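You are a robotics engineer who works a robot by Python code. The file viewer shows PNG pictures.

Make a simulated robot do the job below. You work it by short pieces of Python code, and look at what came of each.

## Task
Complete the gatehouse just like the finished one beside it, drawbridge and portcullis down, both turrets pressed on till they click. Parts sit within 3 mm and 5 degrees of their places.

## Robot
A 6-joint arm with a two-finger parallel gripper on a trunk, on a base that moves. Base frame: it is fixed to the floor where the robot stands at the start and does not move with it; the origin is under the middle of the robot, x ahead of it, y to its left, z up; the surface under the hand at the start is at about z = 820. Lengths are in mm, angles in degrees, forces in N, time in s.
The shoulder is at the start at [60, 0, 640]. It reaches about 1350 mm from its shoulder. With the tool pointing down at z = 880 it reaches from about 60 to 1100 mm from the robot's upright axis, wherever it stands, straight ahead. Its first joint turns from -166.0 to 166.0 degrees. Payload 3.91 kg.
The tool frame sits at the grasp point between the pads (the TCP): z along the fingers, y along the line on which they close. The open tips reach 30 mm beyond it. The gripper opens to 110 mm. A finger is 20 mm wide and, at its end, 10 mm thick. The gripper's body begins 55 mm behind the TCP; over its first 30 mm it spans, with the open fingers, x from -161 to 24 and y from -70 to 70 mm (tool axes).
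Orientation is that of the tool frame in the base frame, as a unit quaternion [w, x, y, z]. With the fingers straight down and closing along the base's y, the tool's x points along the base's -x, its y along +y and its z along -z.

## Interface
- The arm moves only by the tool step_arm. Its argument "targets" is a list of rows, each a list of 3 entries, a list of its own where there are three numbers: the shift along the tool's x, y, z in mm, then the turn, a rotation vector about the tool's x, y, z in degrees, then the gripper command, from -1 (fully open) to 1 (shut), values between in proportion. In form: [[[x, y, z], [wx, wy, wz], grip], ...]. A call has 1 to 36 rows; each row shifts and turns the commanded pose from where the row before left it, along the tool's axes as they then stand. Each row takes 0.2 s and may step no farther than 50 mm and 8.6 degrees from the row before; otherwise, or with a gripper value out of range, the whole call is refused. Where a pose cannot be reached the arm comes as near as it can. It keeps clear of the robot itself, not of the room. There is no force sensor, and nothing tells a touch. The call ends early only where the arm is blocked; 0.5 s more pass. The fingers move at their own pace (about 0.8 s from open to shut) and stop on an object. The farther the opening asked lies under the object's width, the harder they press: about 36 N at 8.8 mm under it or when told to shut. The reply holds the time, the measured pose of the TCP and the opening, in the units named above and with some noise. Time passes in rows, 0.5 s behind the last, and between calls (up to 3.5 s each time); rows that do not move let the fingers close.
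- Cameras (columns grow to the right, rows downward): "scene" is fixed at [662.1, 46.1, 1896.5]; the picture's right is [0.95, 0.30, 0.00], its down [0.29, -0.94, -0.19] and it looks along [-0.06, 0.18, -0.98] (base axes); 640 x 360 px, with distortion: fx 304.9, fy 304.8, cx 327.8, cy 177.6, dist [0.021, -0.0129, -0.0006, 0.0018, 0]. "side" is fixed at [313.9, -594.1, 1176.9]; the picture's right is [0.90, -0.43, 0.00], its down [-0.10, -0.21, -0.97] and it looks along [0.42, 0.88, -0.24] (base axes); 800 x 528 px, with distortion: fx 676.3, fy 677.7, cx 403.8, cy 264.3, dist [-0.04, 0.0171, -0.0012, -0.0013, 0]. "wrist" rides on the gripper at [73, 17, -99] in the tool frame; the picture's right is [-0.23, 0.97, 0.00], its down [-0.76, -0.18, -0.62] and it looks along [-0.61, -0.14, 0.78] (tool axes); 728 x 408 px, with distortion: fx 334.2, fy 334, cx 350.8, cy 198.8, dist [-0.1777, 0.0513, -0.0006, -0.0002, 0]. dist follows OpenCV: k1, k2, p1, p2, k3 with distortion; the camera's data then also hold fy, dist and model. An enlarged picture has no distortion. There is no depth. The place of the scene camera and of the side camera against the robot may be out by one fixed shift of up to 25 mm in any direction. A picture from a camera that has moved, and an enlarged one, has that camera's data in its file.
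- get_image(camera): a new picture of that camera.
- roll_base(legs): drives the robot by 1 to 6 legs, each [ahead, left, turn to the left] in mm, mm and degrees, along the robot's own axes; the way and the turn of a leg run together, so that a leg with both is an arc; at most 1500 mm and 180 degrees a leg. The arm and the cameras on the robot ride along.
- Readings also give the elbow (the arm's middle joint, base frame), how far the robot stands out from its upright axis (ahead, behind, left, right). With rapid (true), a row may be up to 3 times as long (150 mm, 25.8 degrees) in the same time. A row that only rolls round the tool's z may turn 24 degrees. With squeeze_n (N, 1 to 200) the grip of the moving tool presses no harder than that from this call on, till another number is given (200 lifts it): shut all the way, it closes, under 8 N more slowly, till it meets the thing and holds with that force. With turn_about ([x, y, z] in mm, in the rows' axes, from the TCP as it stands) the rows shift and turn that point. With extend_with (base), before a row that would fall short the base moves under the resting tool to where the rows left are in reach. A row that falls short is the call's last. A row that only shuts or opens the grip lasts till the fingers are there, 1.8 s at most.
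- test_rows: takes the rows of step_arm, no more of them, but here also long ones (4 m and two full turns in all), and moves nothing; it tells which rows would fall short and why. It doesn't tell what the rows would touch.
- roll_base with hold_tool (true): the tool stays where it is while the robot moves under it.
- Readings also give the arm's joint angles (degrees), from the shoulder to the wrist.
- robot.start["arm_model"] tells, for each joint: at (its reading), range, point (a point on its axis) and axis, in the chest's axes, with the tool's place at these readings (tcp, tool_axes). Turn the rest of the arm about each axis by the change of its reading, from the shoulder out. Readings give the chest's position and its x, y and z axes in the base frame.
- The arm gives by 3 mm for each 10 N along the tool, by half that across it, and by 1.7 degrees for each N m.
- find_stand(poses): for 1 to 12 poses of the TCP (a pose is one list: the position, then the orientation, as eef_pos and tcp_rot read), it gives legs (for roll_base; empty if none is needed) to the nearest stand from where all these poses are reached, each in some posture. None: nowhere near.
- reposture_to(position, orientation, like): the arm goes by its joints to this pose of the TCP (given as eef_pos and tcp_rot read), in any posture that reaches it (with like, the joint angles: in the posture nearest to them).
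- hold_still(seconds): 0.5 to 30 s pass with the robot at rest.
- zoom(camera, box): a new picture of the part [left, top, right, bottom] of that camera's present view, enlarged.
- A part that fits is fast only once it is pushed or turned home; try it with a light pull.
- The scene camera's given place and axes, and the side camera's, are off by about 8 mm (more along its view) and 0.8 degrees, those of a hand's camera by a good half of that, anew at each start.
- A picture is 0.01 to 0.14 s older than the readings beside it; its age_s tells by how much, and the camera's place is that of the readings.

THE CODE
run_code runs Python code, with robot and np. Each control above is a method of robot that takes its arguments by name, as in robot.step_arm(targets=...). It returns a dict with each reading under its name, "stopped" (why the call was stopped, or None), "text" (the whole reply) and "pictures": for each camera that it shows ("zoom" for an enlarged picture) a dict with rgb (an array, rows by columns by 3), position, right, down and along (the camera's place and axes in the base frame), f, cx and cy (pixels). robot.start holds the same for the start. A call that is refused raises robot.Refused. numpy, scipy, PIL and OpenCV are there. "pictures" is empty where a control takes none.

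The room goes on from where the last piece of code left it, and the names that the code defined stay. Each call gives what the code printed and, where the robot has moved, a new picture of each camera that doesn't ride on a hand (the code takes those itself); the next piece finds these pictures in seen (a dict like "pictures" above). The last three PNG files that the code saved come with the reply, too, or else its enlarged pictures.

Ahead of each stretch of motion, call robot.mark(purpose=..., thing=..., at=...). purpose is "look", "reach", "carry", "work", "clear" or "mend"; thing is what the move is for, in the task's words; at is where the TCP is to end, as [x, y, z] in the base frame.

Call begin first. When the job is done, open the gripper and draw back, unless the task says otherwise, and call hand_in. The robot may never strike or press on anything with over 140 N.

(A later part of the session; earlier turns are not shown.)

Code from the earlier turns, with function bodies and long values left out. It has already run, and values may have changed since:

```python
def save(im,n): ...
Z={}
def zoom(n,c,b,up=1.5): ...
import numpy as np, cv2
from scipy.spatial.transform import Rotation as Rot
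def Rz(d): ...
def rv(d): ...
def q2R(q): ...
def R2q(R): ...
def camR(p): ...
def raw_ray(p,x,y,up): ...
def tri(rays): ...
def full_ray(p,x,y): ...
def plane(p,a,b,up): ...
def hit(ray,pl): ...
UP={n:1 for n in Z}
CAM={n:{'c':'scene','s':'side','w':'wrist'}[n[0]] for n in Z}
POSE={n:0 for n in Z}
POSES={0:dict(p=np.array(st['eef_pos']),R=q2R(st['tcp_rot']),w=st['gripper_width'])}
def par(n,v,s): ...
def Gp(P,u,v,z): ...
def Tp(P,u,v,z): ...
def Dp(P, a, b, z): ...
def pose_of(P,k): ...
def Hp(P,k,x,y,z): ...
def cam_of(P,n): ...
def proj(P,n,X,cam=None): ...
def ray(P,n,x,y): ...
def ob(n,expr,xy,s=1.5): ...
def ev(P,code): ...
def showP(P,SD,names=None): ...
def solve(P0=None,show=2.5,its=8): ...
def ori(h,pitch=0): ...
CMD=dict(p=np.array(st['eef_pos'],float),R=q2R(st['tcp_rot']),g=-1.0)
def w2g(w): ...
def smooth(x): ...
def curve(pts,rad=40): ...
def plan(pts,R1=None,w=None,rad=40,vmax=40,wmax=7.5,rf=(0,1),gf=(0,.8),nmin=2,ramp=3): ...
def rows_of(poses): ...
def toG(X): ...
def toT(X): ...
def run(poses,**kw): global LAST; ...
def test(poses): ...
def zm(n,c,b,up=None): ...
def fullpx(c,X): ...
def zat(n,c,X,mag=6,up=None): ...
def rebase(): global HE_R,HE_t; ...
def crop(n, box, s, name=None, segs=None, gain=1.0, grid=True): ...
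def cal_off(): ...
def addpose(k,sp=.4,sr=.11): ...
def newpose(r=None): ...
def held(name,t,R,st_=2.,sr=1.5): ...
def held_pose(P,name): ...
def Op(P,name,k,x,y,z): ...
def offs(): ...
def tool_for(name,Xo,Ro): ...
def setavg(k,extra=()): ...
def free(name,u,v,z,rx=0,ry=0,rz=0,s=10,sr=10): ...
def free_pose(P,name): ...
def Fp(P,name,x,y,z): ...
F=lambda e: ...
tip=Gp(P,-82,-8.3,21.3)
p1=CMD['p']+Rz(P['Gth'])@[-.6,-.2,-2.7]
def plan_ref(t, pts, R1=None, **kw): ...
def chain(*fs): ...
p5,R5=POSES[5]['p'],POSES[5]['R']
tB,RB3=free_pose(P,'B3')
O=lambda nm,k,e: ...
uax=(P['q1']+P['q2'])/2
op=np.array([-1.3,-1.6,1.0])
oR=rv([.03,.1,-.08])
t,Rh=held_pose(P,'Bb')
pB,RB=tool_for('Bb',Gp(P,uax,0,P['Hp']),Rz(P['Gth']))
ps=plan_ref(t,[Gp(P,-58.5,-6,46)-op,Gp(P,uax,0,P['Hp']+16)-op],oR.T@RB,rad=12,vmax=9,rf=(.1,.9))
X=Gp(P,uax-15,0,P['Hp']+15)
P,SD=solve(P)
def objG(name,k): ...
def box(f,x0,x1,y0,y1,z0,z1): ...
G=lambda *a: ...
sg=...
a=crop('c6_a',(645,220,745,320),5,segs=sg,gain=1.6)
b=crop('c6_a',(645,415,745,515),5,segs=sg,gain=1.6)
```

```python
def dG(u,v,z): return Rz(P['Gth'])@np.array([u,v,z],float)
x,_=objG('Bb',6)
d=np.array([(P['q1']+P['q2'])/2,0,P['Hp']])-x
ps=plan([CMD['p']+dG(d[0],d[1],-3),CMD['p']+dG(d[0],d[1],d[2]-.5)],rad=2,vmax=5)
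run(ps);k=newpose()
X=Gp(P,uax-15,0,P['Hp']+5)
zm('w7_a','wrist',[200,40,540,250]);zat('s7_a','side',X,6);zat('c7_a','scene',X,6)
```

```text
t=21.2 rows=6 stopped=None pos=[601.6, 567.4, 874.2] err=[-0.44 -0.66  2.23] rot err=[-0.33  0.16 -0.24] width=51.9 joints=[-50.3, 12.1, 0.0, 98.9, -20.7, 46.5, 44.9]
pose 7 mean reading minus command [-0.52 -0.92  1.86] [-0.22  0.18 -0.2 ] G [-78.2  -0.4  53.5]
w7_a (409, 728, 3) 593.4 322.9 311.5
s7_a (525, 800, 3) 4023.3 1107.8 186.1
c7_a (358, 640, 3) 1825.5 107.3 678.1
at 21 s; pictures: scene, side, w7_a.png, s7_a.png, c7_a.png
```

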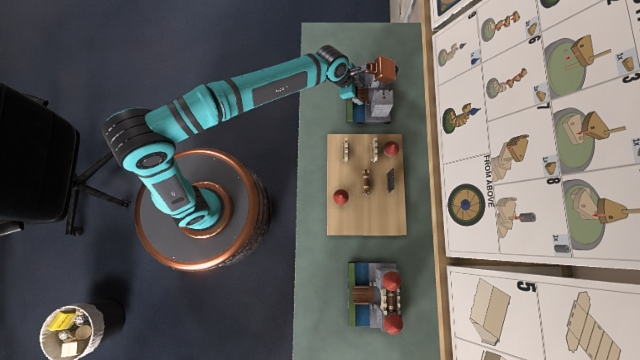

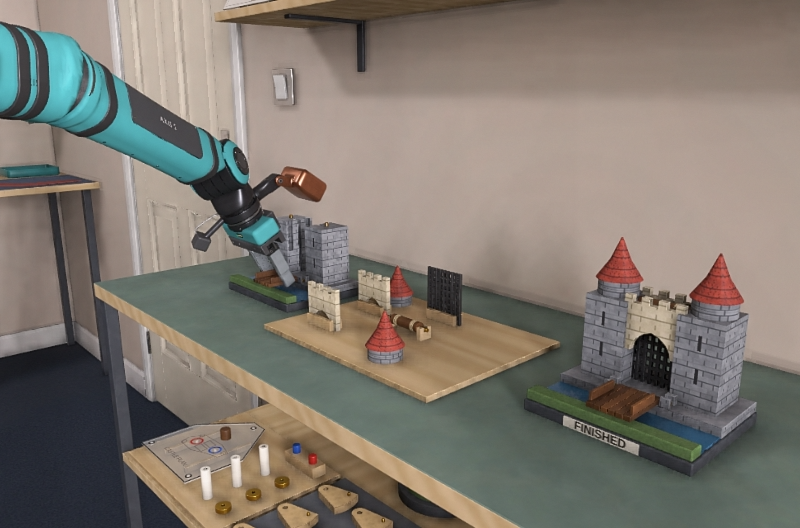

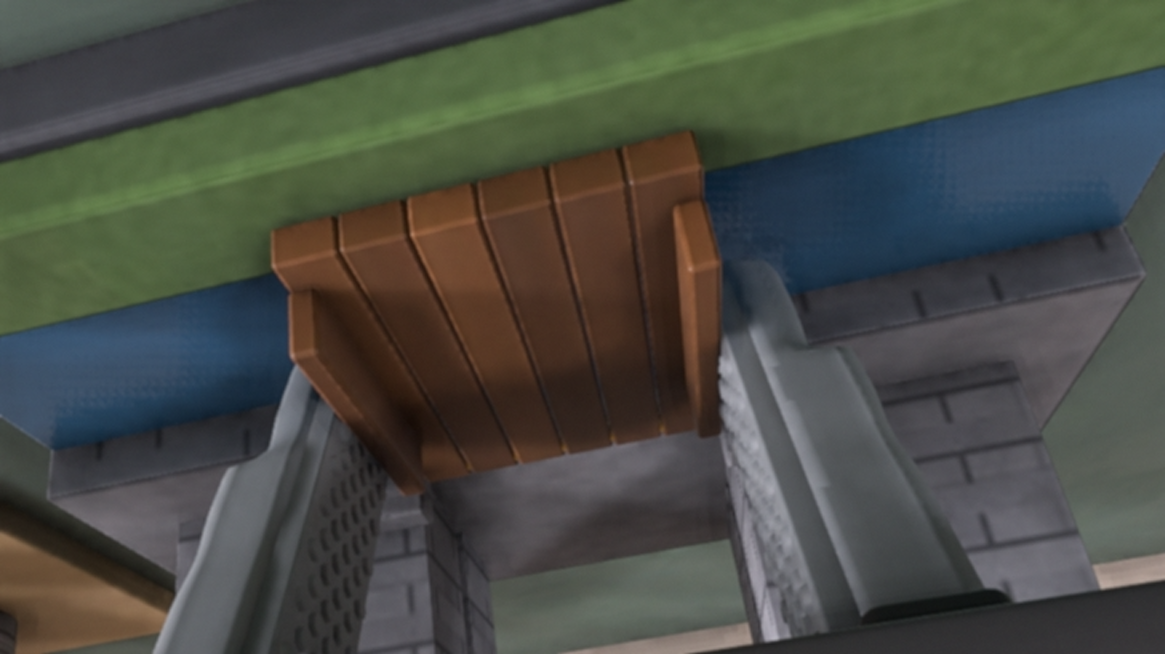

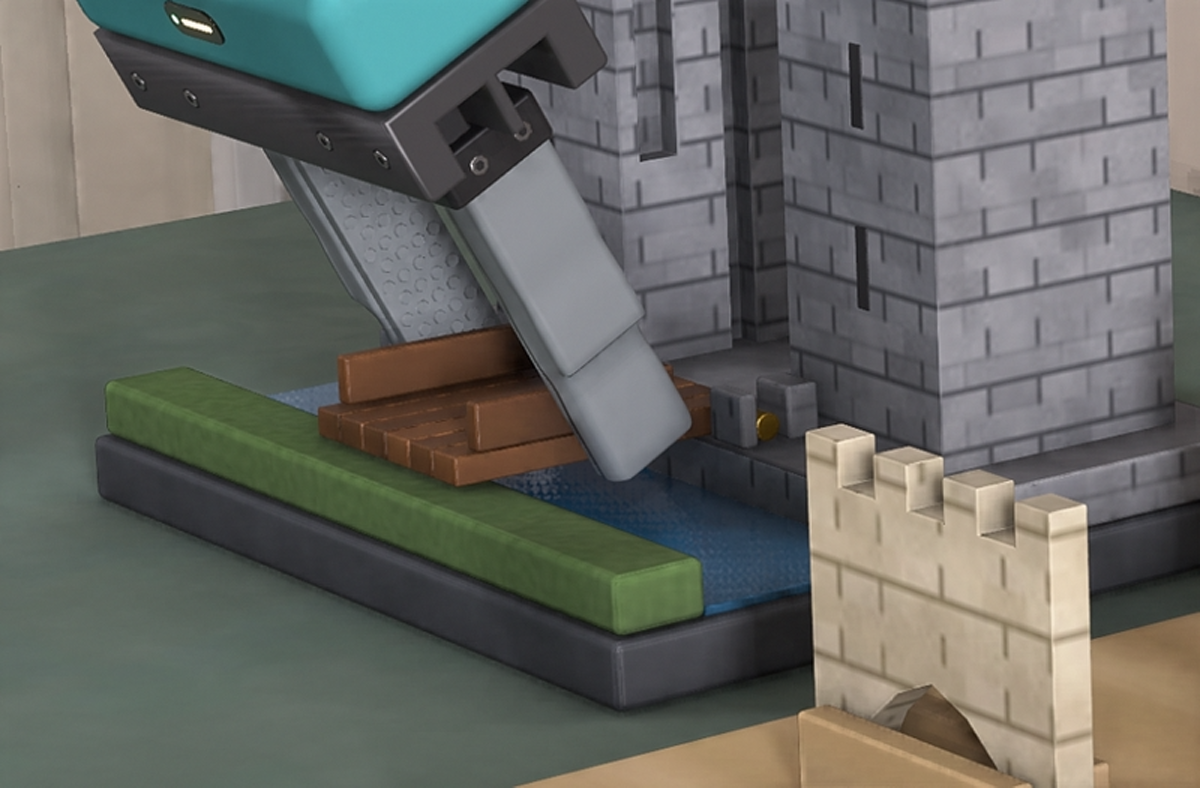

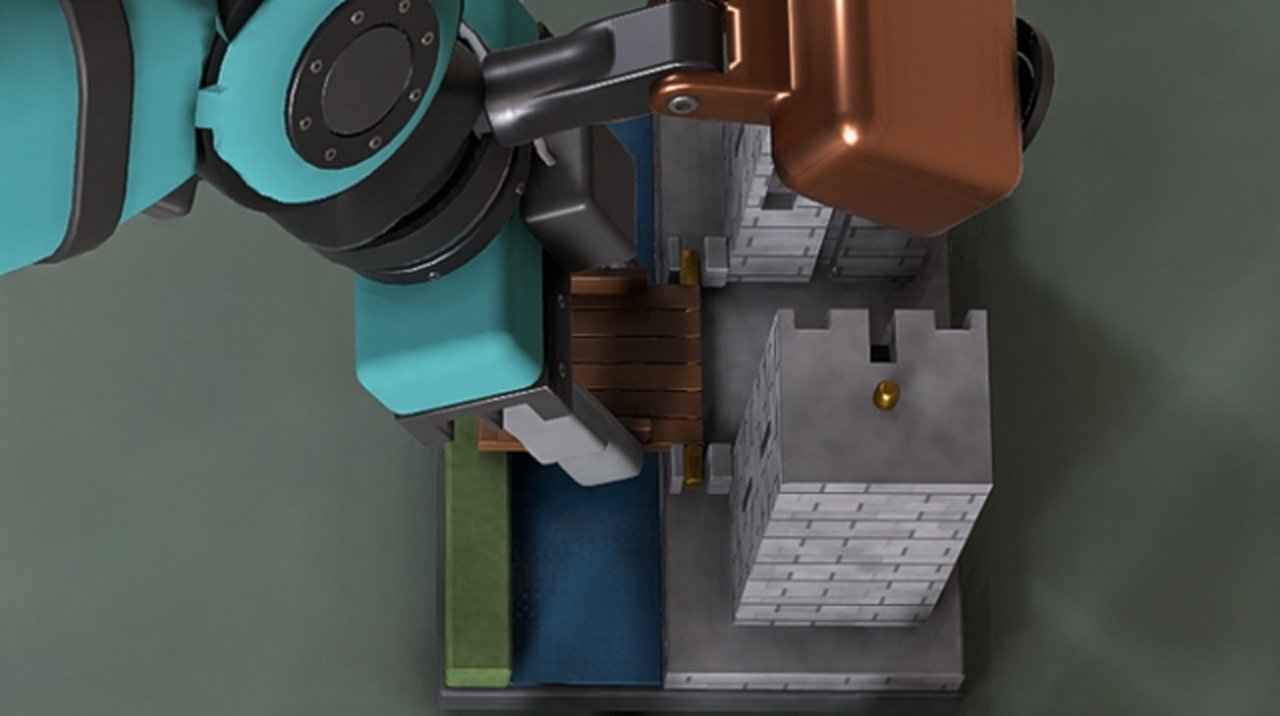

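```python
robot.mark(purpose='clear',thing='drawbridge',at=(CMD['p']-CMD['R']@[0,0,40]).round(1).tolist())
run([(CMD['p'],CMD['R'],w2g(66))])
hP=P['Tth']+90;RP=ori(hP,0)
gP=Tp(P,P['Pu'],P['Pv'],P['Ph']-35+30)
op=np.array([-.8,-1.,1.2]);oR=rv([0,.15,-.15])
a1=CMD['p']-CMD['R']@[0,0,45]
a2=Gp(P,-95,-20,178);a3=gP-op;a3b=a3.copy();a3b[2]=P['zt']+178
ps=plan([a1,a2,a3b,a3],oR.T@RP,w=30,rad=[25,70,45],rf=(.1,.78),gf=(.2,.6))
print(np.array([np.r_[toG(p+R@[0,0,30]),toG(p+R@[-127,0,-56]),55*(1-g)] for p,R,g in ps]).round());test(ps)
```

```text
t=21.8 rows=1 stopped=None pos=[600.8, 567.1, 872.4] err=[-1.24 -0.96  0.43] rot err=[-0.15 -0.29 -0.21] width=66.2 joints=[-50.3, 12.0, 0.0, 99.1, -21.2, 46.1, 45.3]
[[ -66.    1.   30.    5.   -0.  166.   66.]
 [ -72.    1.   41.   -1.   -0.  177.   66.]
 [ -80.   -0.   59.   -9.   -1.  195.   66.]
 [ -84.   -4.   81.  -12.   -7.  217.   66.]
 [ -83.   -9.  102.  -10.  -19.  237.   66.]
 [ -82.  -17.  123.   -7.  -35.  256.   66.]
 [ -77.  -32.  138.   -2.  -60.  268.   62.]
 [ -71.  -52.  146.    5.  -90.  274.   58.]
 [ -64.  -72.  149.   11. -123.  274.   54.]
 [ -56.  -93.  150.   16. -155.  270.   51.]
 [ -49. -114.  149.   19. -188.  266.   47.]
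 [ -41. -135.  149.   20. -220.  261.   43.]
 [ -34. -155.  149.   20. -250.  256.   39.]
 [ -27. -175.  148.   19. -279.  252.   35.]
 [ -19. -195.  148.   17. -307.  247.   31.]
 [ -12. -215.  148.   16. -332.  243.   30.]
 [  -4. -235.  148.   15. -357.  240.   30.]
 [   4. -255.  148.   15. -380.  237.   30.]
 [  12. -276.  148.   16. -402.  235.   30.]
 [  20. -296.  146.   21. -423.  232.   30.]
 [  27. -312.  133.   28. -439.  219.   30.]
 [  30. -320.  113.   31. -447.  199.   30.]
 [  31. -320.   91.   31. -447.  177.   30.]
 [  31. -320.   71.   31. -447.  157.   30.]
 [  31. -320.   58.   31. -447.  144.   30.]
 [  31. -320.   53.   31. -447.  139.   30.]]
26 every row is in reach
at 22 s; pictures: scene, side
```

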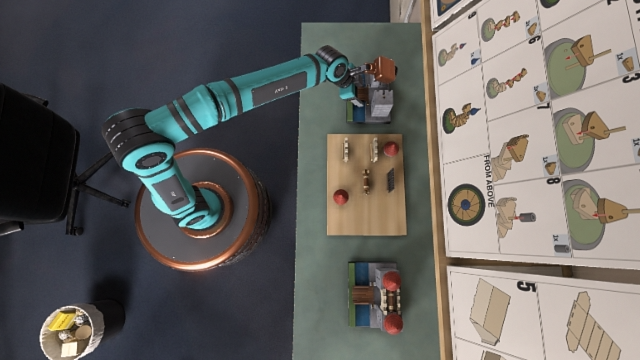

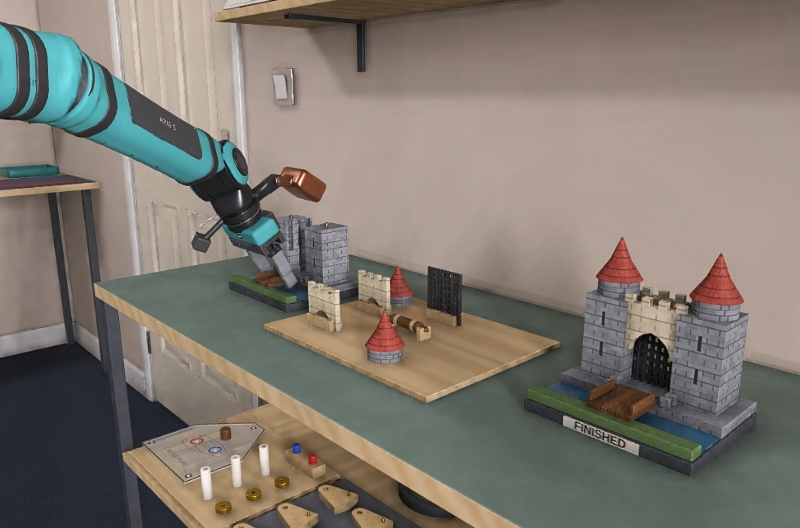

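```python
op=np.array([-1.,-1.,.6])
a3=gP-op;a3b=a3.copy();a3b[2]=P['zt']+178
ps=plan([a1,a2,a3b,a3],oR.T@RP,w=24,rad=[25,70,40],rf=(.1,.78),gf=(.2,.6))
robot.mark(purpose='reach',thing='portcullis',at=gP.round(1).tolist())
run(ps);k=newpose()
zm('w8_a','wrist',[200,10,540,250]);zat('s8_a','side',gP-[0,0,20],5);zat('c8_a','scene',Gp(P,-50,0,30),6)
```

```text
t=27.8 rows=26 stopped=None pos=[795.7, 290.1, 904.3] err=[-2.31 -2.11  0.63] rot err=[-0.2  -0.13 -0.07] width=23.7 joints=[-21.6, 19.5, 0.0, 82.6, -0.3, 77.6, 94.5]
pose 8 mean reading minus command [-2.11 -1.81  0.72] [-0.16 -0.06 -0.06] G [  28.3 -321.3   84. ]
w8_a (409, 728, 3) 512.3 328.1 324.8
s8_a (525, 800, 3) 3345.8 200.2 154.7
c8_a (358, 640, 3) 1825.5 98.5 672.2
at 28 s; pictures: scene, side, w8_a.png, s8_a.png, c8_a.png
```

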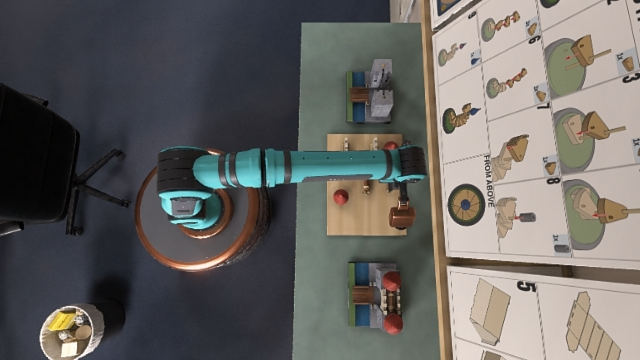

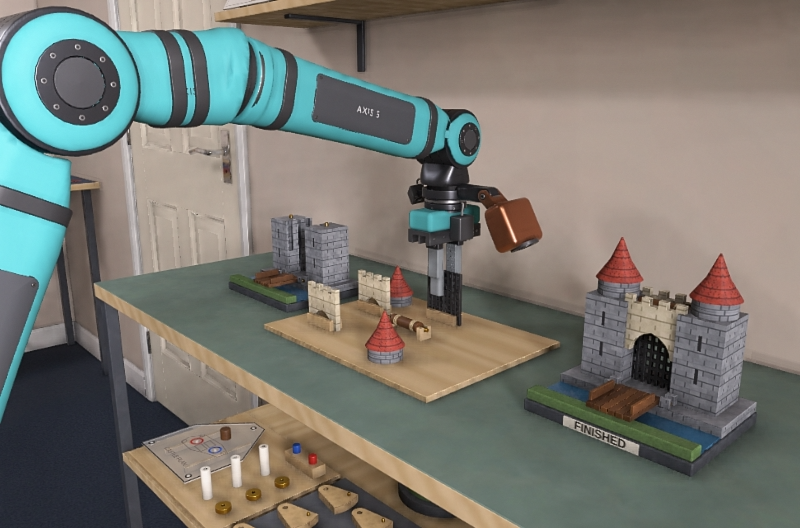

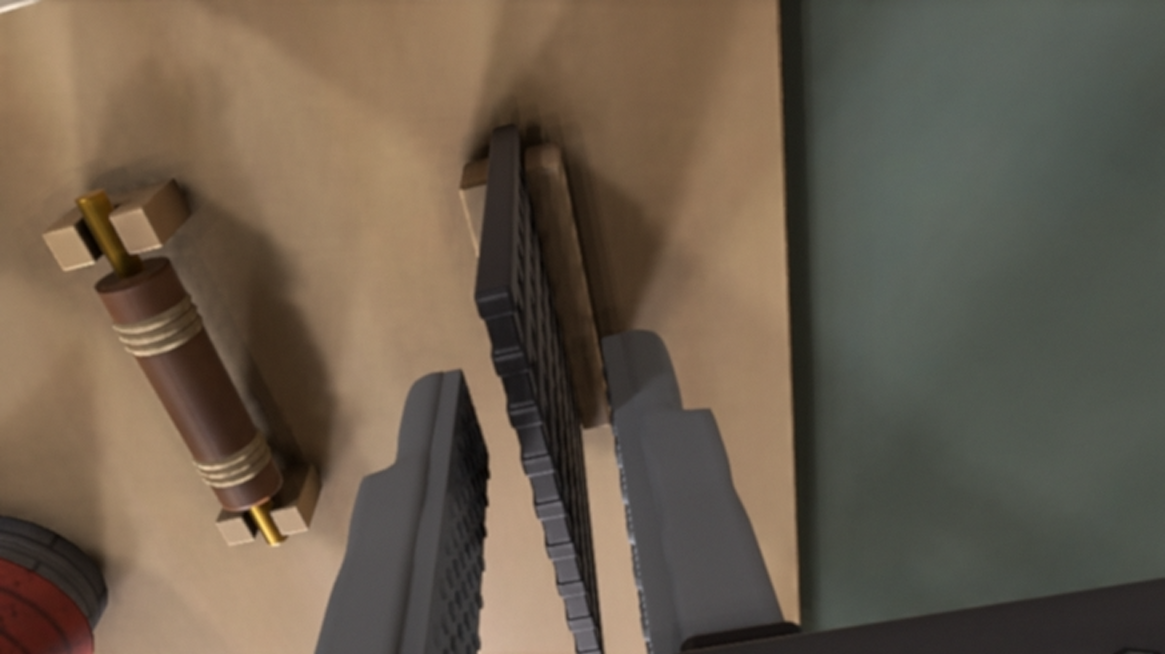

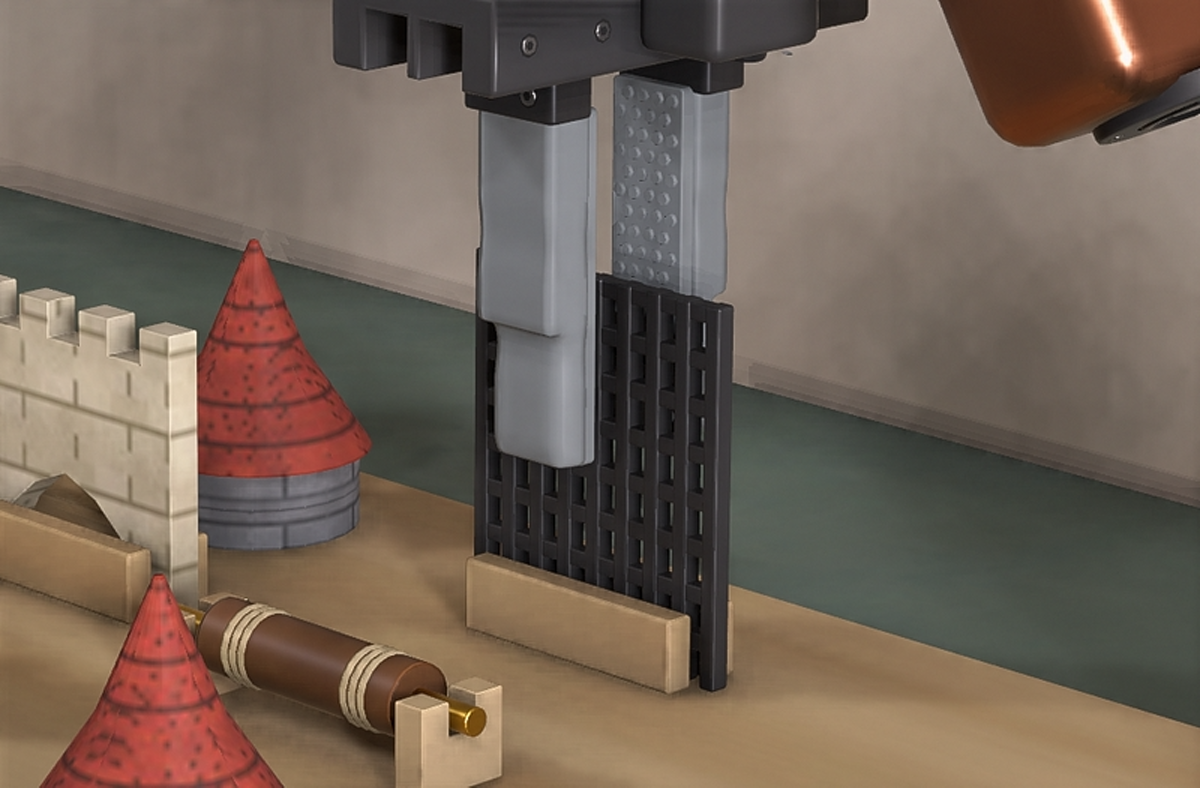

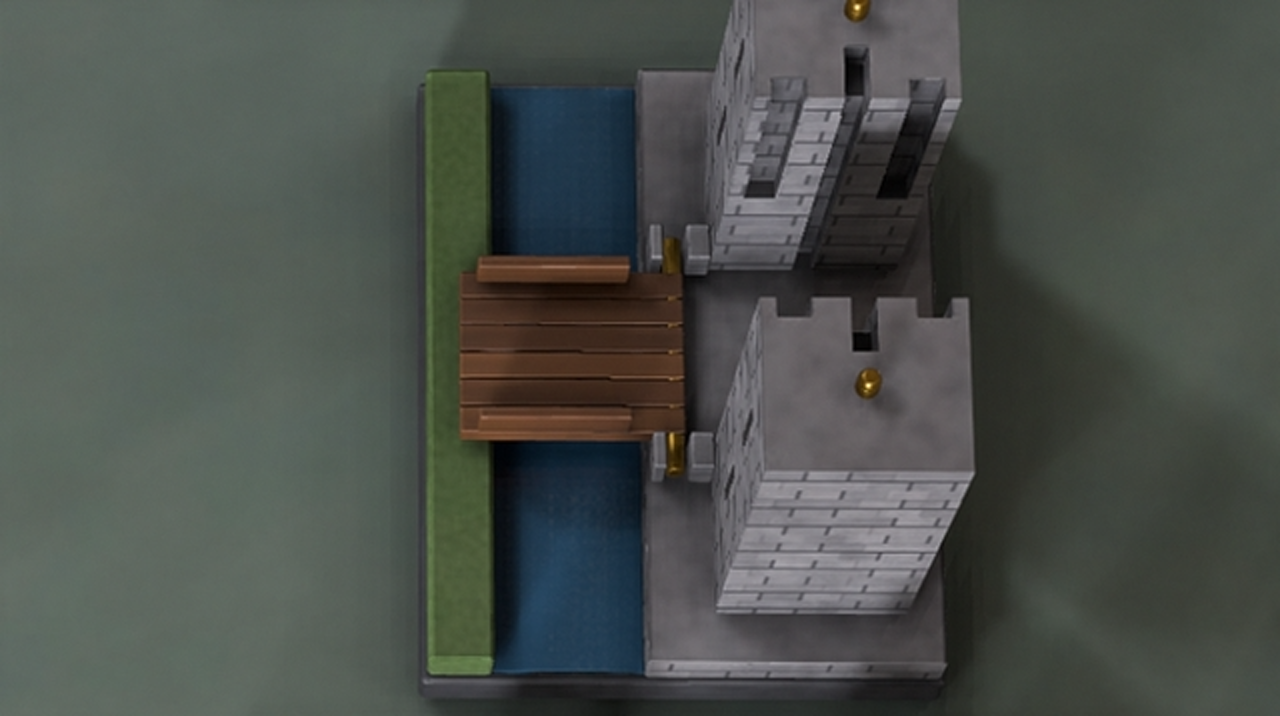

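```python
setavg(8,[Z['w8_a']]);addpose(8)
for e,q in [('T(Pu-Pt,Pv+Pw,Ph)',(476,299)),('T(Pu+Pt,Pv+Pw,Ph)',(509,293)),('T(Pu-Pt,Pv+Pw,0)',(494,129)),('T(Pu+Pt,Pv+Pw,0)',(517,125)),('T(Lu,Lv+Ll,Lh)',(92,197)),('T(Lu,Lv-Ll,Lh)',(277,541)),('T(Lu-Cu,Lv+Cv,Ch)',(43,234)),('T(Lu+Cu,Lv+Cv,Ch)',(143,207)),('T(Lu-Cu,Lv+Cv2,Ch)',(64,271)),('T(Lu+Cu,Lv+Cv2,Ch)',(163,246)),('T(Lu+Cu,Lv+Cv,0)',(173,179)),('T(Lu-Cu,Lv-Cv,Ch)',(230,545)),('T(Lu+Cu,Lv-Cv,Ch)',(308,529)),('H(8,fx,-w8,fz)',(461,370)),('H(8,fx,w8,fz)',(602,338))]: ob('w8_a',e,q,1.7)
ob('s8_a','H(8,-sx,-sy2,sz)',(529,45));ob('s8_a','H(8,-sx,-sy1,sz)',(602,30));ob('s8_a','H(8,-fx,-w8,fz)',(595,464),3)
P,SD=solve(P);offs()
p,R=pose_of(P,8);print(toT(p),P['Pu'],P['Pv'],np.degrees(Rot.from_matrix(R@ori(P['Tth']+90).T).as_rotvec()))
showP(P,SD,'Gx Gy Gth Tx Ty Tth Pu Pv Pt Pw Ph Lu Lv Lh wrist_px wrist_py wrist_pz wrist_rx wrist_ry wrist_rz'.split())
```

```text
rms 0.58 311 last step 0.0
   s_unf2 G(pfu,pv,Hp) [142. 581.] [-1.5 -4. ]
   w0_a G(-a,-vo,Hp) [401. 518.] [-2.3 -5.1]
1 [-1.82 -0.06  0.21] [-0.04  0.18 -0.11]
2 [-0.76 -1.37  1.45] [-0.01  0.24 -0.26]
3 [-2.16 -1.89 -0.58] [-0.13 -0.15 -0.16]
4 [-0.94 -1.45  2.12] [0.19 0.24 0.  ]
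5 [-0.5  -0.91  4.49] [ 0.11  0.13 -0.05]
6 [-0.89 -0.65  1.54] [-0.26  0.13 -0.18]
8 [-1.71 -2.22  0.63] [-0.22 -0.02 -0.01]
[79.35615364 -1.04673501 76.60790167] 80.32548036072592 0.14823474139204768 [-0.21774152 -0.16946953  0.13695642]
Gx=676.22(0.29); Gy=590.03(0.26); Gth=16.74(0.07); Tx=720.11(0.28); Ty=267.79(0.30); Tth=17.00(0.07); Pu=80.33(0.24); Pv=0.15(0.25); Pt=2.22(0.09); Pw=34.89(0.13); Ph=81.60(0.21); Lu=0.29(0.24); Lv=0.21(0.26); Lh=14.81(0.24); wrist_px=2.38(0.25); wrist_py=-2.99(0.17); wrist_pz=-2.57(0.39); wrist_rx=0.01(0.07); wrist_ry=-0.02(0.07); wrist_rz=0.03(0.06)
at 28 s; pictures: none, as the robot has not moved
```

```python
def planeP(n,a,b):
    o,d1=ray(P,n,*a);_,d2=ray(P,n,*b);nn=np.cross(d1,d2);return o,nn/np.linalg.norm(nn)
for n in('s_shelf',): UP[n]=1.5;CAM[n]='side';POSE[n]=0
pl=planeP('c_shelf',(803,45),(839,716))
for q in [(57,101),(300,55),(570,5)]: X=hit(ray(P,'s_shelf',*q),pl);print('shelf',X.round(),toG(X).round())
p1_,R1_=pose_of(P,1);wc=p1_+R1_@[0,0,-205];o,_=cam_of(P,'s1_b')
for q in [(735,58),(640,25),(795,150)]:
    o,d=ray(P,'s1_b',*q);print('wrist outline, distance from its centre',np.linalg.norm(np.cross(wc-o,d)).round(1))
p1=CMD['p']+dG(1.0,1.2,0)
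run([(p1,CMD['R'],w2g(20)),(p1,CMD['R'],w2g(15)),(p1,CMD['R'],1.0)]);k=newpose()
zm('w9_a','wrist',[200,10,540,250]);zat('s9_a','side',gP-[0,0,20],5)
```

```text
shelf [ 591.  909. 1323.] [ 10. 330. 502.]
shelf [ 662.  669. 1324.] [  9.  80. 503.]
shelf [ 722.  466. 1324.] [   8. -132.  504.]
wrist outline, distance from its centre 44.3
wrist outline, distance from its centre 44.9
wrist outline, distance from its centre 53.3
t=28.7 rows=3 stopped=None pos=[796.5, 291.7, 905.0] err=[-2.12 -1.94  1.33] rot err=[ 0.07  0.24 -0.07] width=4.1 joints=[-21.6, 19.6, 0.0, 82.5, 0.0, 77.7, 94.5]
pose 9 mean reading minus command [-1.97 -2.13  1.25] [ 0.08  0.17 -0.07] G [  29.4 -320.6   84.6]
w9_a (409, 728, 3) 512.3 328.1 324.8
s9_a (525, 800, 3) 3345.8 200.2 154.7
at 29 s; pictures: scene, side, w9_a.png, s9_a.png
```

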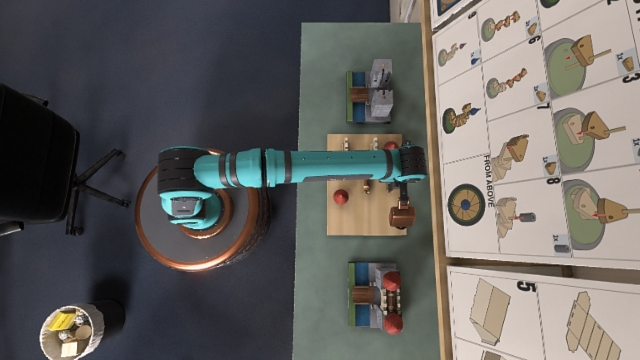

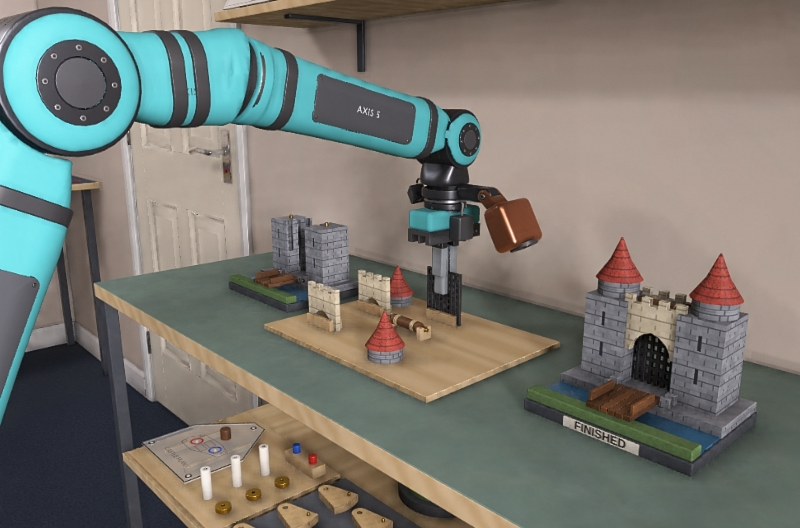

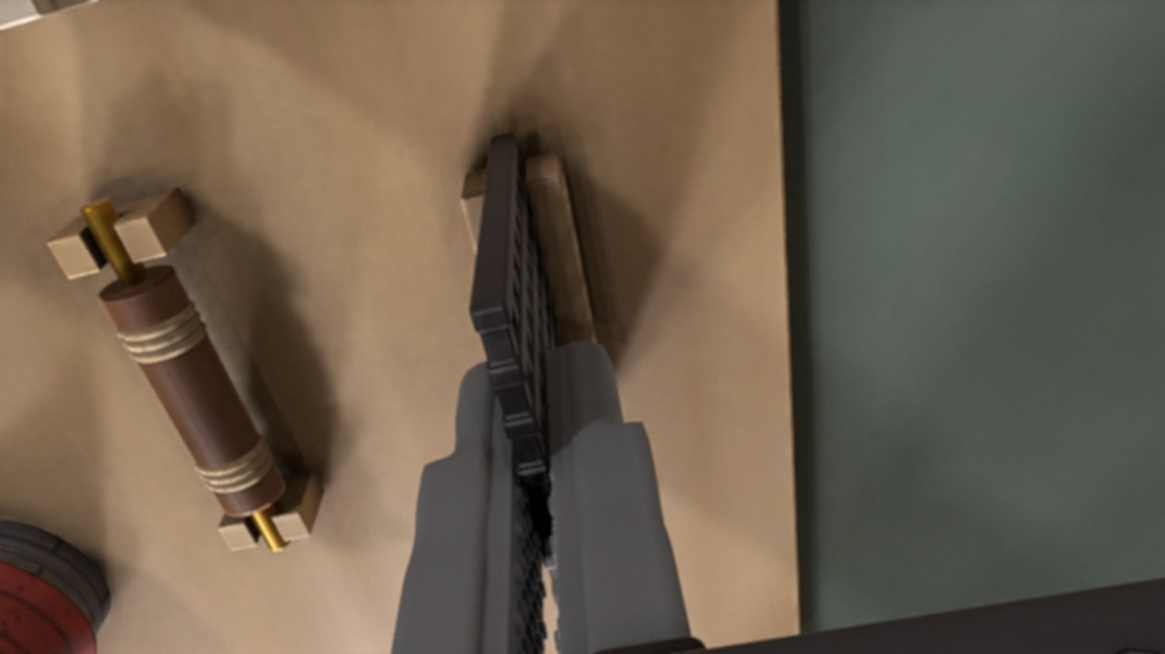

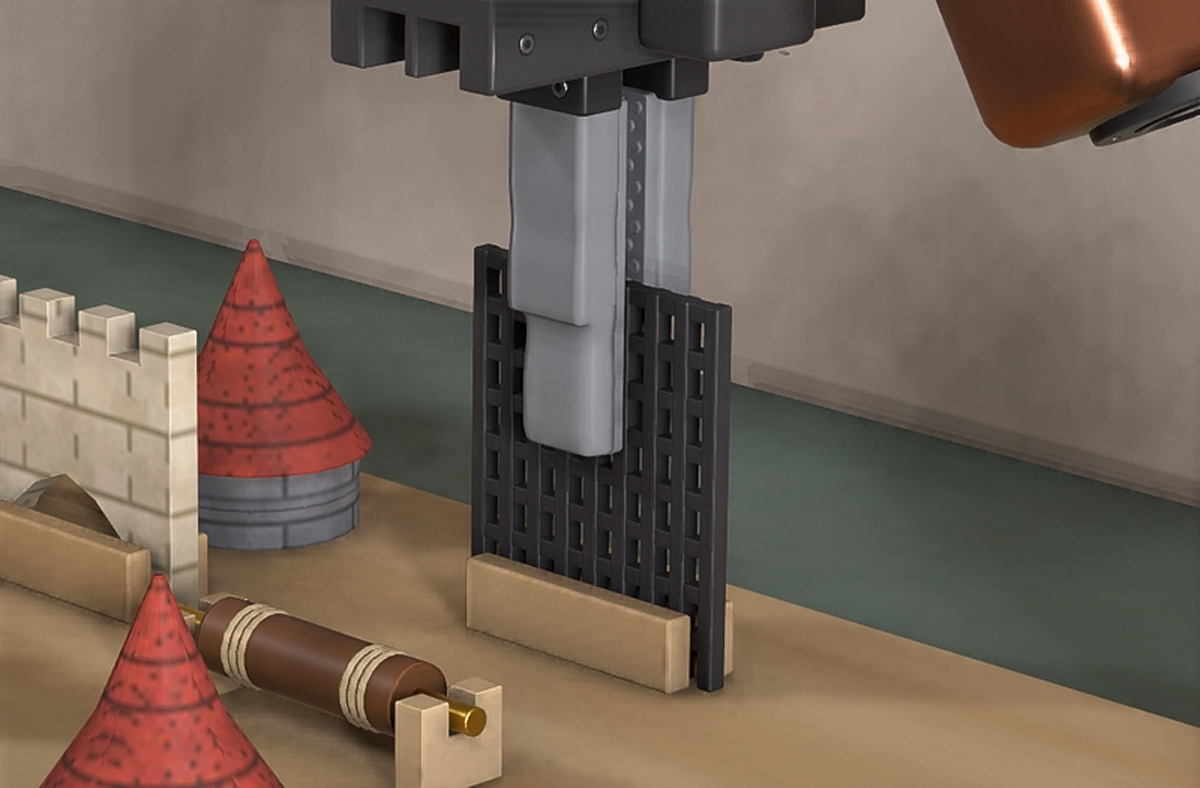

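```python
setavg(9,[Z['w9_a']]);addpose(9)
p9,R9=POSES[9]['p'],POSES[9]['R']
held('Po',R9.T@(Tp(P,P['Pu'],P['Pv'],0)-p9),R9.T@Rz(P['Tth']),1.5,.7)
for e,q in [('-Pt,Pw,Ph',(470,312)),('Pt,Pw,Ph',(503,306)),('-Pt,Pw,0',(491,138)),('Pt,Pw,0',(514,134))]: ob('w9_a',O('Po',9,e),q,1.7)
for e,q in [('T(Lu,Lv+Ll,Lh)',(97,206)),('T(Lu,Lv-Ll,Lh)',(280,547)),('T(Lu-Cu,Lv+Cv,Ch)',(48,243)),('T(Lu+Cu,Lv+Cv2,Ch)',(167,254)),('T(Lu+Cu,Lv+Cv,0)',(177,187))]: ob('w9_a',e,q,1.7)
ob('s9_a','H(9,-sx,-sy2,sz)',(527,44));ob('s9_a','H(9,-sx,-sy1,sz)',(600,29))
for e,q in [('-Pt,Pw,Ph',(473,247)),('Pt,-Pw,Ph',(733,306)),('Pt,-Pw,0',(723,687))]: ob('s9_a',O('Po',9,e),q,2)
P,SD=solve(P);print(held_pose(P,'Po'),objG('Po',9))
t,Rh=held_pose(P,'Po');pP,RPo=tool_for('Po',Gp(P,0,0,P['Hp']),Rz(P['Gth']))
op=np.array([-1.8,-1.8,.3]);oR=rv([-.1,0,-.12])
s0=CMD['p']+CMD['R']@t
ps=plan_ref(t,[s0+[0,0,90],Gp(P,8,-200,143)-op,Gp(P,0,0,143)-op,Gp(P,0,0,131)-op],oR.T@RPo,rad=[50,50,11],vmax=32,rf=(.2,.8))
print(np.array([toG(p+op+R@t) for p,R,g in ps]).round(1));test(ps)
```

```text
rms 0.58 325 last step 0.0
   s_unf2 G(pfu,pv,Hp) [142. 581.] [-1.5 -4.1]
   w0_a G(-a,-vo,Hp) [401. 518.] [-2.3 -5.1]
(array([1.35361056e-01, 6.38370827e-02, 7.66902089e+01]), array([[ 8.47682249e-04,  9.99981689e-01, -5.99187282e-03],
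       [ 9.99995607e-01, -8.64682909e-04, -2.83526566e-03],
       [-2.84039482e-03, -5.98944309e-03, -9.99978029e-01]])) (array([  29.11579202, -320.15782898,    7.54591107]), array([ 0.47380761, -0.18004804,  0.40957267]))
[[  29.8 -320.2   14.2]
 [  29.8 -320.2   31.8]
 [  29.7 -319.4   59.6]
 [  27.8 -308.9   88.5]
 [  23.7 -286.3  108.9]
 [  18.5 -258.1  120.7]
 [  13.6 -229.3  131.1]
 [   9.6 -199.5  138.5]
 [   7.  -168.8  142.4]
 [   5.5 -137.9  143. ]
 [   4.3 -106.9  143. ]
 [   3.   -75.9  143. ]
 [   1.8  -44.9  143. ]
 [   0.7  -17.   143. ]
 [   0.    -1.2  138.1]
 [   0.     0.   131. ]]
16 every row is in reach
at 29 s; pictures: scene, side
```

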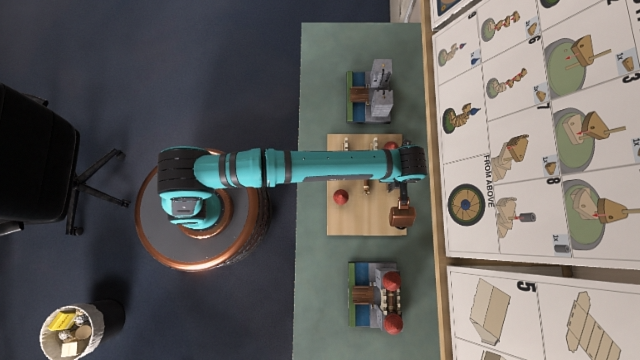

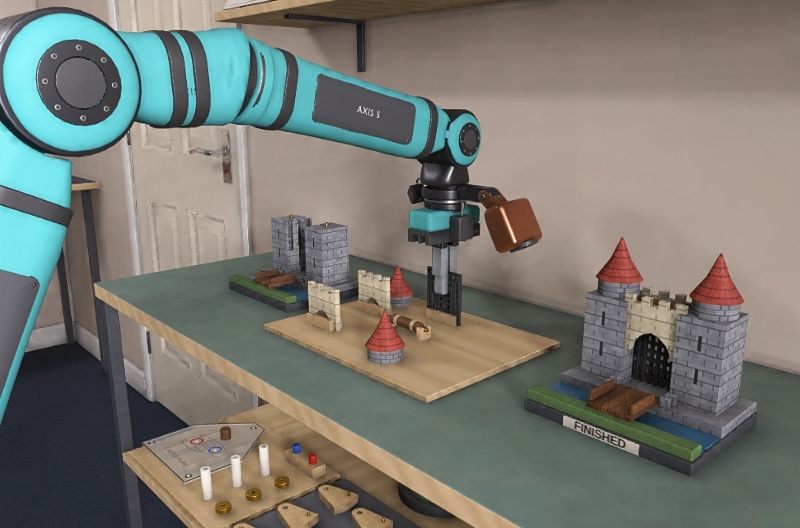

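```python
ps=plan_ref(t,[s0+[0,0,90],Gp(P,8,-200,143)-op,Gp(P,0,0,143)-op,Gp(P,0,0,131)-op],oR.T@RPo,rad=[50,50,11],vmax=30,rf=(.2,.8),ramp=4)
robot.mark(purpose='carry',thing='portcullis',at=pP.round(1).tolist())
run(ps);k=newpose()
X=Gp(P,0,0,135)
zm('w10_a','wrist',[230,10,470,190]);zat('s10_a','side',X+[0,0,25],6);zat('c10_a','scene',X,6)
```

```text
t=33.3 rows=18 stopped=None pos=[676.5, 592.0, 1030.0] err=[-1.61 -0.06  2.27] rot err=[ 0.02 -0.01  0.02] width=4.1 joints=[-43.9, 26.7, 0.0, 58.7, -0.2, 94.5, 117.0]
pose 10 mean reading minus command [-1.66  0.67  1.4 ] [ 0.04 -0.07  0.07] G [  1.    2.5 208.8]
w10_a (409, 728, 3) 696.2 365.7 426.9
s10_a (525, 800, 3) 4033.2 974.9 627.6
c10_a (358, 640, 3) 1825.5 -14.3 761.2
at 33 s; pictures: scene, side, w10_a.png, s10_a.png, c10_a.png
```

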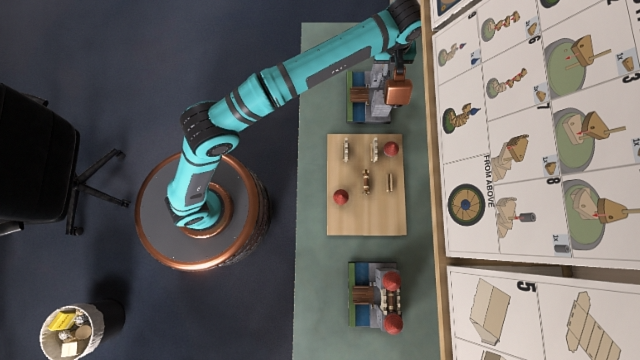

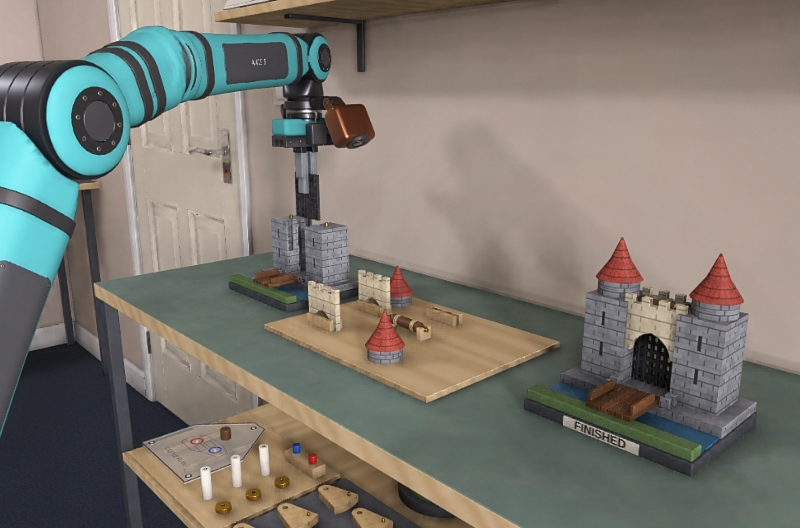

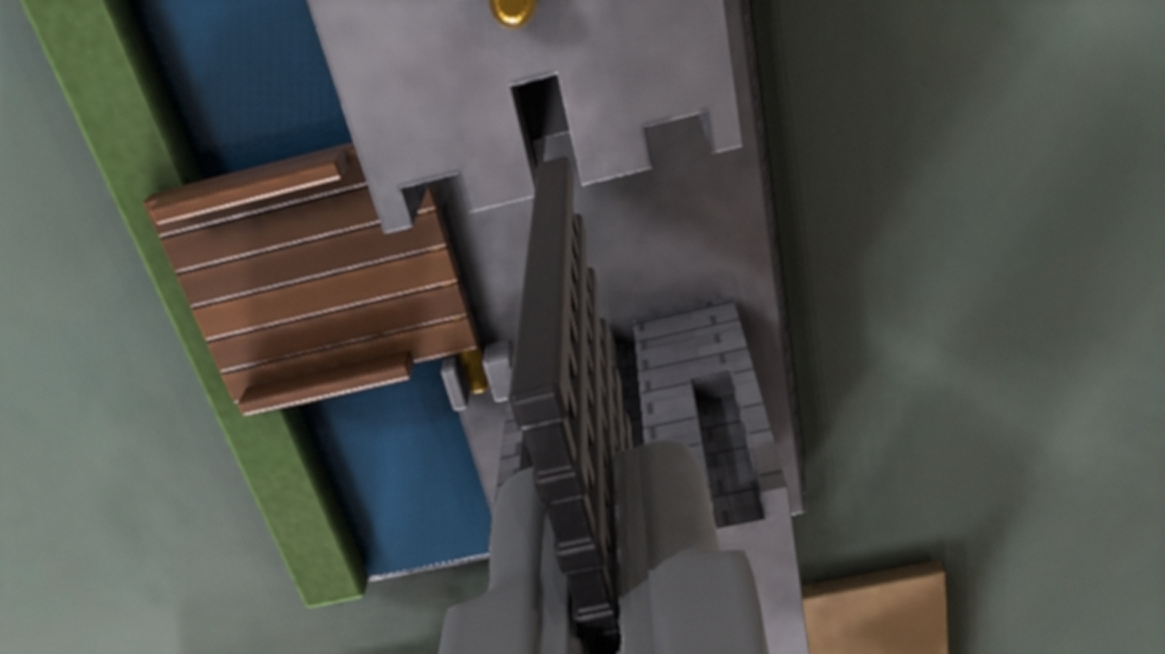

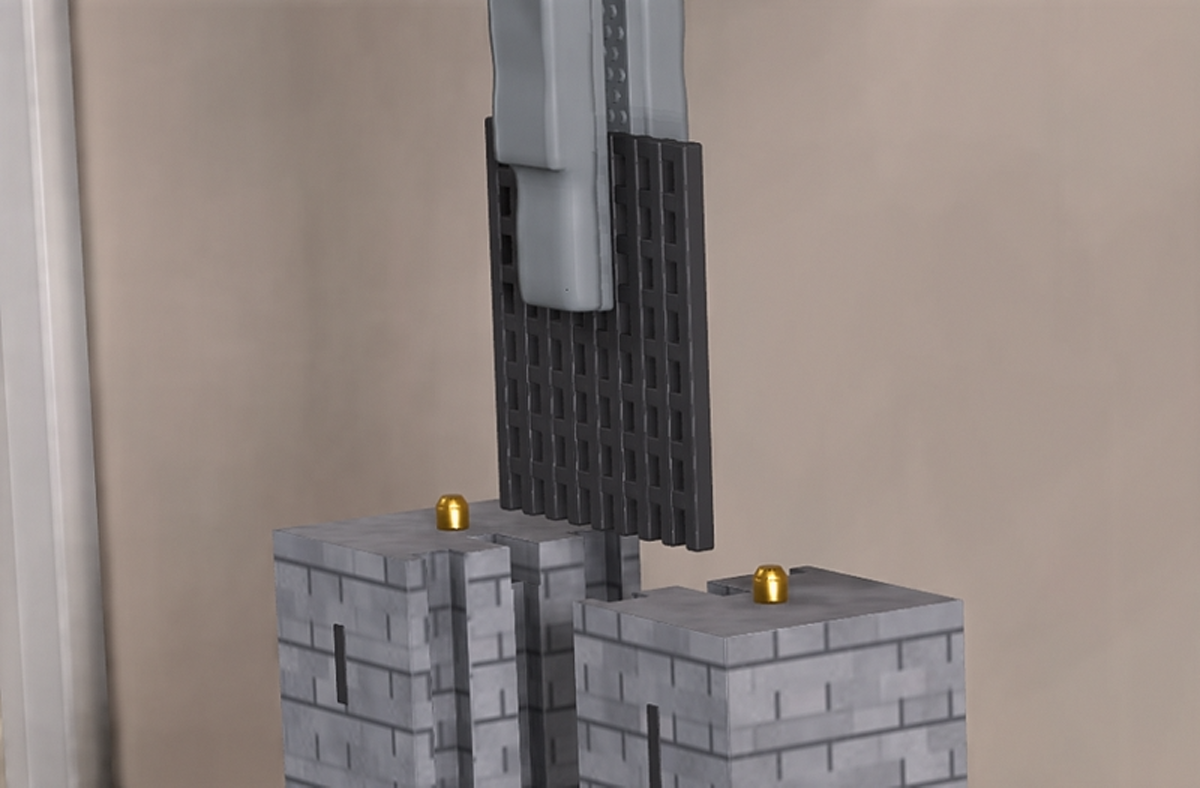

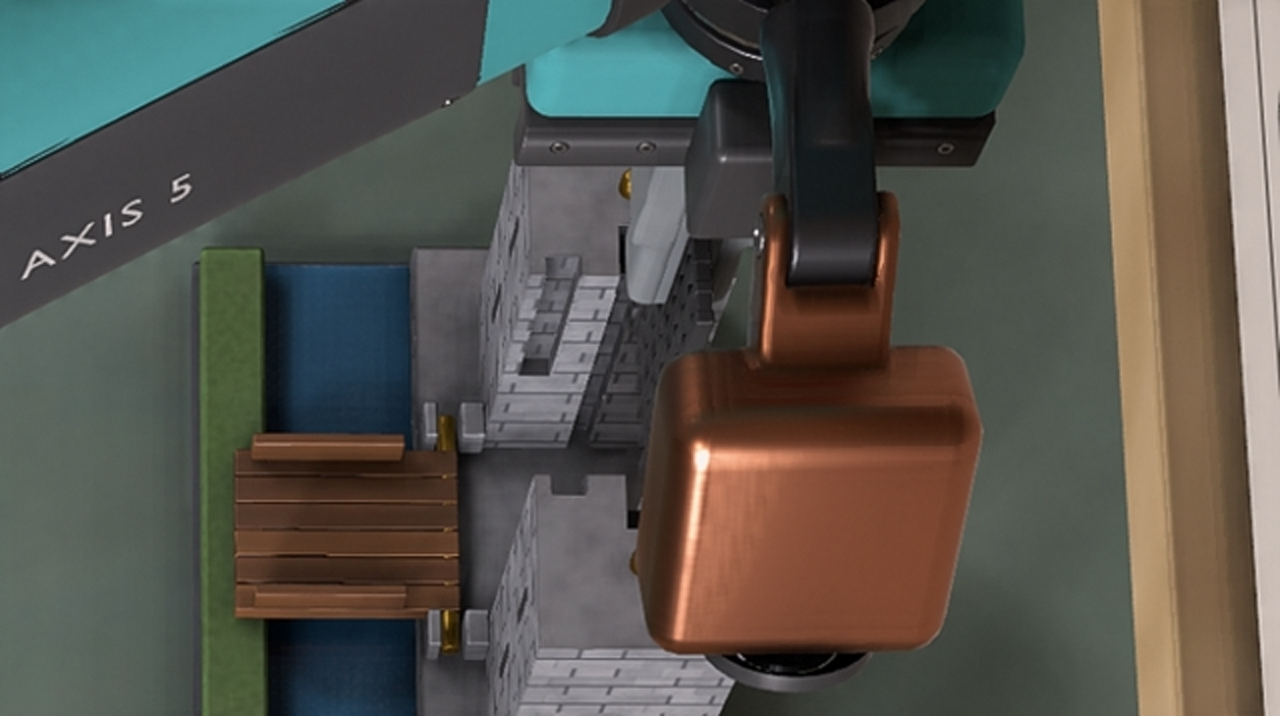

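```python
setavg(10,[Z['w10_a']]);addpose(10)
for e,q in [('-a,vi',(384,234)),('g1,vi',(412,228)),('g1,vi+gd',(401,188)),('g2,vi+gd',(457,173)),('g2,vi',(470,213)),('-m,vi+md',(511,86)),('m,vi+md',(557,73)),('m,vi',(582,186)),('-g2,vi',(650,169)),('-g2,vi+gd',(643,126)),('-g1,vi+gd',(707,111)),('-g1,vi',(714,154)),('a,vi',(742,147)),('a,-vi',(786,488)),('-g1,-vi-gd',(764,519))]: ob('w10_a',f'G({e},Ht)',q,1.7)
ob('w10_a','G(a,-vi,Hp)',(735,304),2.5);ob('w10_a','G(bu0,-pv,Hb)',(306,607),2);ob('w10_a','G(pbu,-pv,Hp)',(804,513),2);ob('w10_a','T(Tu,Tv,0)',(945,571),2)
for e,q in [('-Pt,Pw,Ph',(511,398)),('Pt,Pw,Ph',(556,389)),('-Pt,Pw,0',(537,164)),('Pt,Pw,0',(567,157))]: ob('w10_a',O('Po',10,e),q,2)
for e,q in [('-Pt,Pw,Ph',(485,119)),('Pt,-Pw,Ph',(701,143)),('Pt,-Pw,0',(714,548)),('-Pt,-Pw,0',(699,551)),('-Pt,Pw,0',(499,506))]: ob('s10_a',O('Po',10,e),q,1.5)
for e,q in [('-a,vo',(273,530)),('-a,-vi',(574,602)),('a,-vo',(964,599)),('-a,-vo',(726,636))]: ob('s10_a',f'G({e},Ht)',q,1.5)
for y,q in [('-sy2',(559,147)),('-sy1',(646,147)),('sy2',(945,149))]: ob('c10_a',f'H(10,-sx,{y},sz)',q,1.5)
P,SD=solve(P);offs();print(objG('Po',10));showP(P,SD,'Gx Gy Gth a vi vo m md gd g1 g2 Ht Hp Pt Pw Ph'.split())
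def topsegs():
    out=[]
    for s in(1,-1):
        a,vi,vo,gd,md,m,g1,g2=[P[n] for n in 'a vi vo gd md m g1 g2'.split()]
        pts=[(-a,vo),(-a,vi),(g1,vi),(g1,vi+gd),(g2,vi+gd),(g2,vi),(-m,vi),(-m,vi+md),(m,vi+md),(m,vi),(-g2,vi),(-g2,vi+gd),(-g1,vi+gd),(-g1,vi),(a,vi),(a,vo),(-a,vo)]
        out.append([Gp(P,u,s*v,P['Ht']) for u,v in pts])
    return out
sg=topsegs()+box(lambda *a:Op(P,'Po',10,*a),-P['Pt'],P['Pt'],-P['Pw'],P['Pw'],0,P['Ph'])
crop('w10_a',(440,40,700,440),2.5,'k1',segs=sg,gain=1.5);crop('s10_a',(420,470,830,640),3,'k2',segs=sg,gain=1.4)
print([toG(Op(P,'Po',10,0,s*P['Pw'],0)).round(2) for s in(1,-1)])
```

```text
rms 0.6 360 last step 0.0
   s_unf2 G(pfu,pv,Hp) [142. 581.] [-1.4 -4.3]
   w0_a G(-a,-vo,Hp) [401. 518.] [-2.1 -5.3]
   w10_a G(a,-vi,Hp) [735. 304.] [-1.9 -7. ]
1 [-1.74 -0.09  0.26] [-0.04  0.17 -0.12]
2 [-0.7  -1.39  1.49] [-0.02  0.25 -0.26]
3 [-2.23 -1.71 -0.54] [-0.11 -0.14 -0.15]
4 [-0.97 -1.27  2.1 ] [0.19 0.25 0.02]
5 [-0.55 -0.89  4.5 ] [ 0.11  0.14 -0.04]
6 [-0.95 -0.49  1.52] [-0.24  0.14 -0.16]
8 [-1.65 -2.11  0.63] [-0.22 -0.01 -0.02]
9 [-2.27 -2.1   0.85] [ 0.13  0.18 -0.06]
10 [-1.33  0.05  1.69] [-0.04 -0.03  0.1 ]
(array([  0.89238333,   1.45190001, 132.51959456]), array([0.0613945 , 0.09688277, 0.34262775]))
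Gx=676.21(0.22); Gy=590.29(0.22); Gth=16.73(0.06); a=28.88(0.07); vi=30.22(0.09); vo=81.80(0.12); m=3.54(0.12); md=15.85(0.16); gd=5.94(0.12); g1=-24.29(0.11); g2=-14.64(0.12); Ht=125.38(0.77); Hp=25.84(0.77); Pt=2.19(0.06); Pw=34.91(0.12); Ph=81.46(0.17)
[array([  0.68,  36.37, 132.56]), array([  1.1 , -33.46, 132.48])]
at 33 s; pictures: k1.png, k2.png
```

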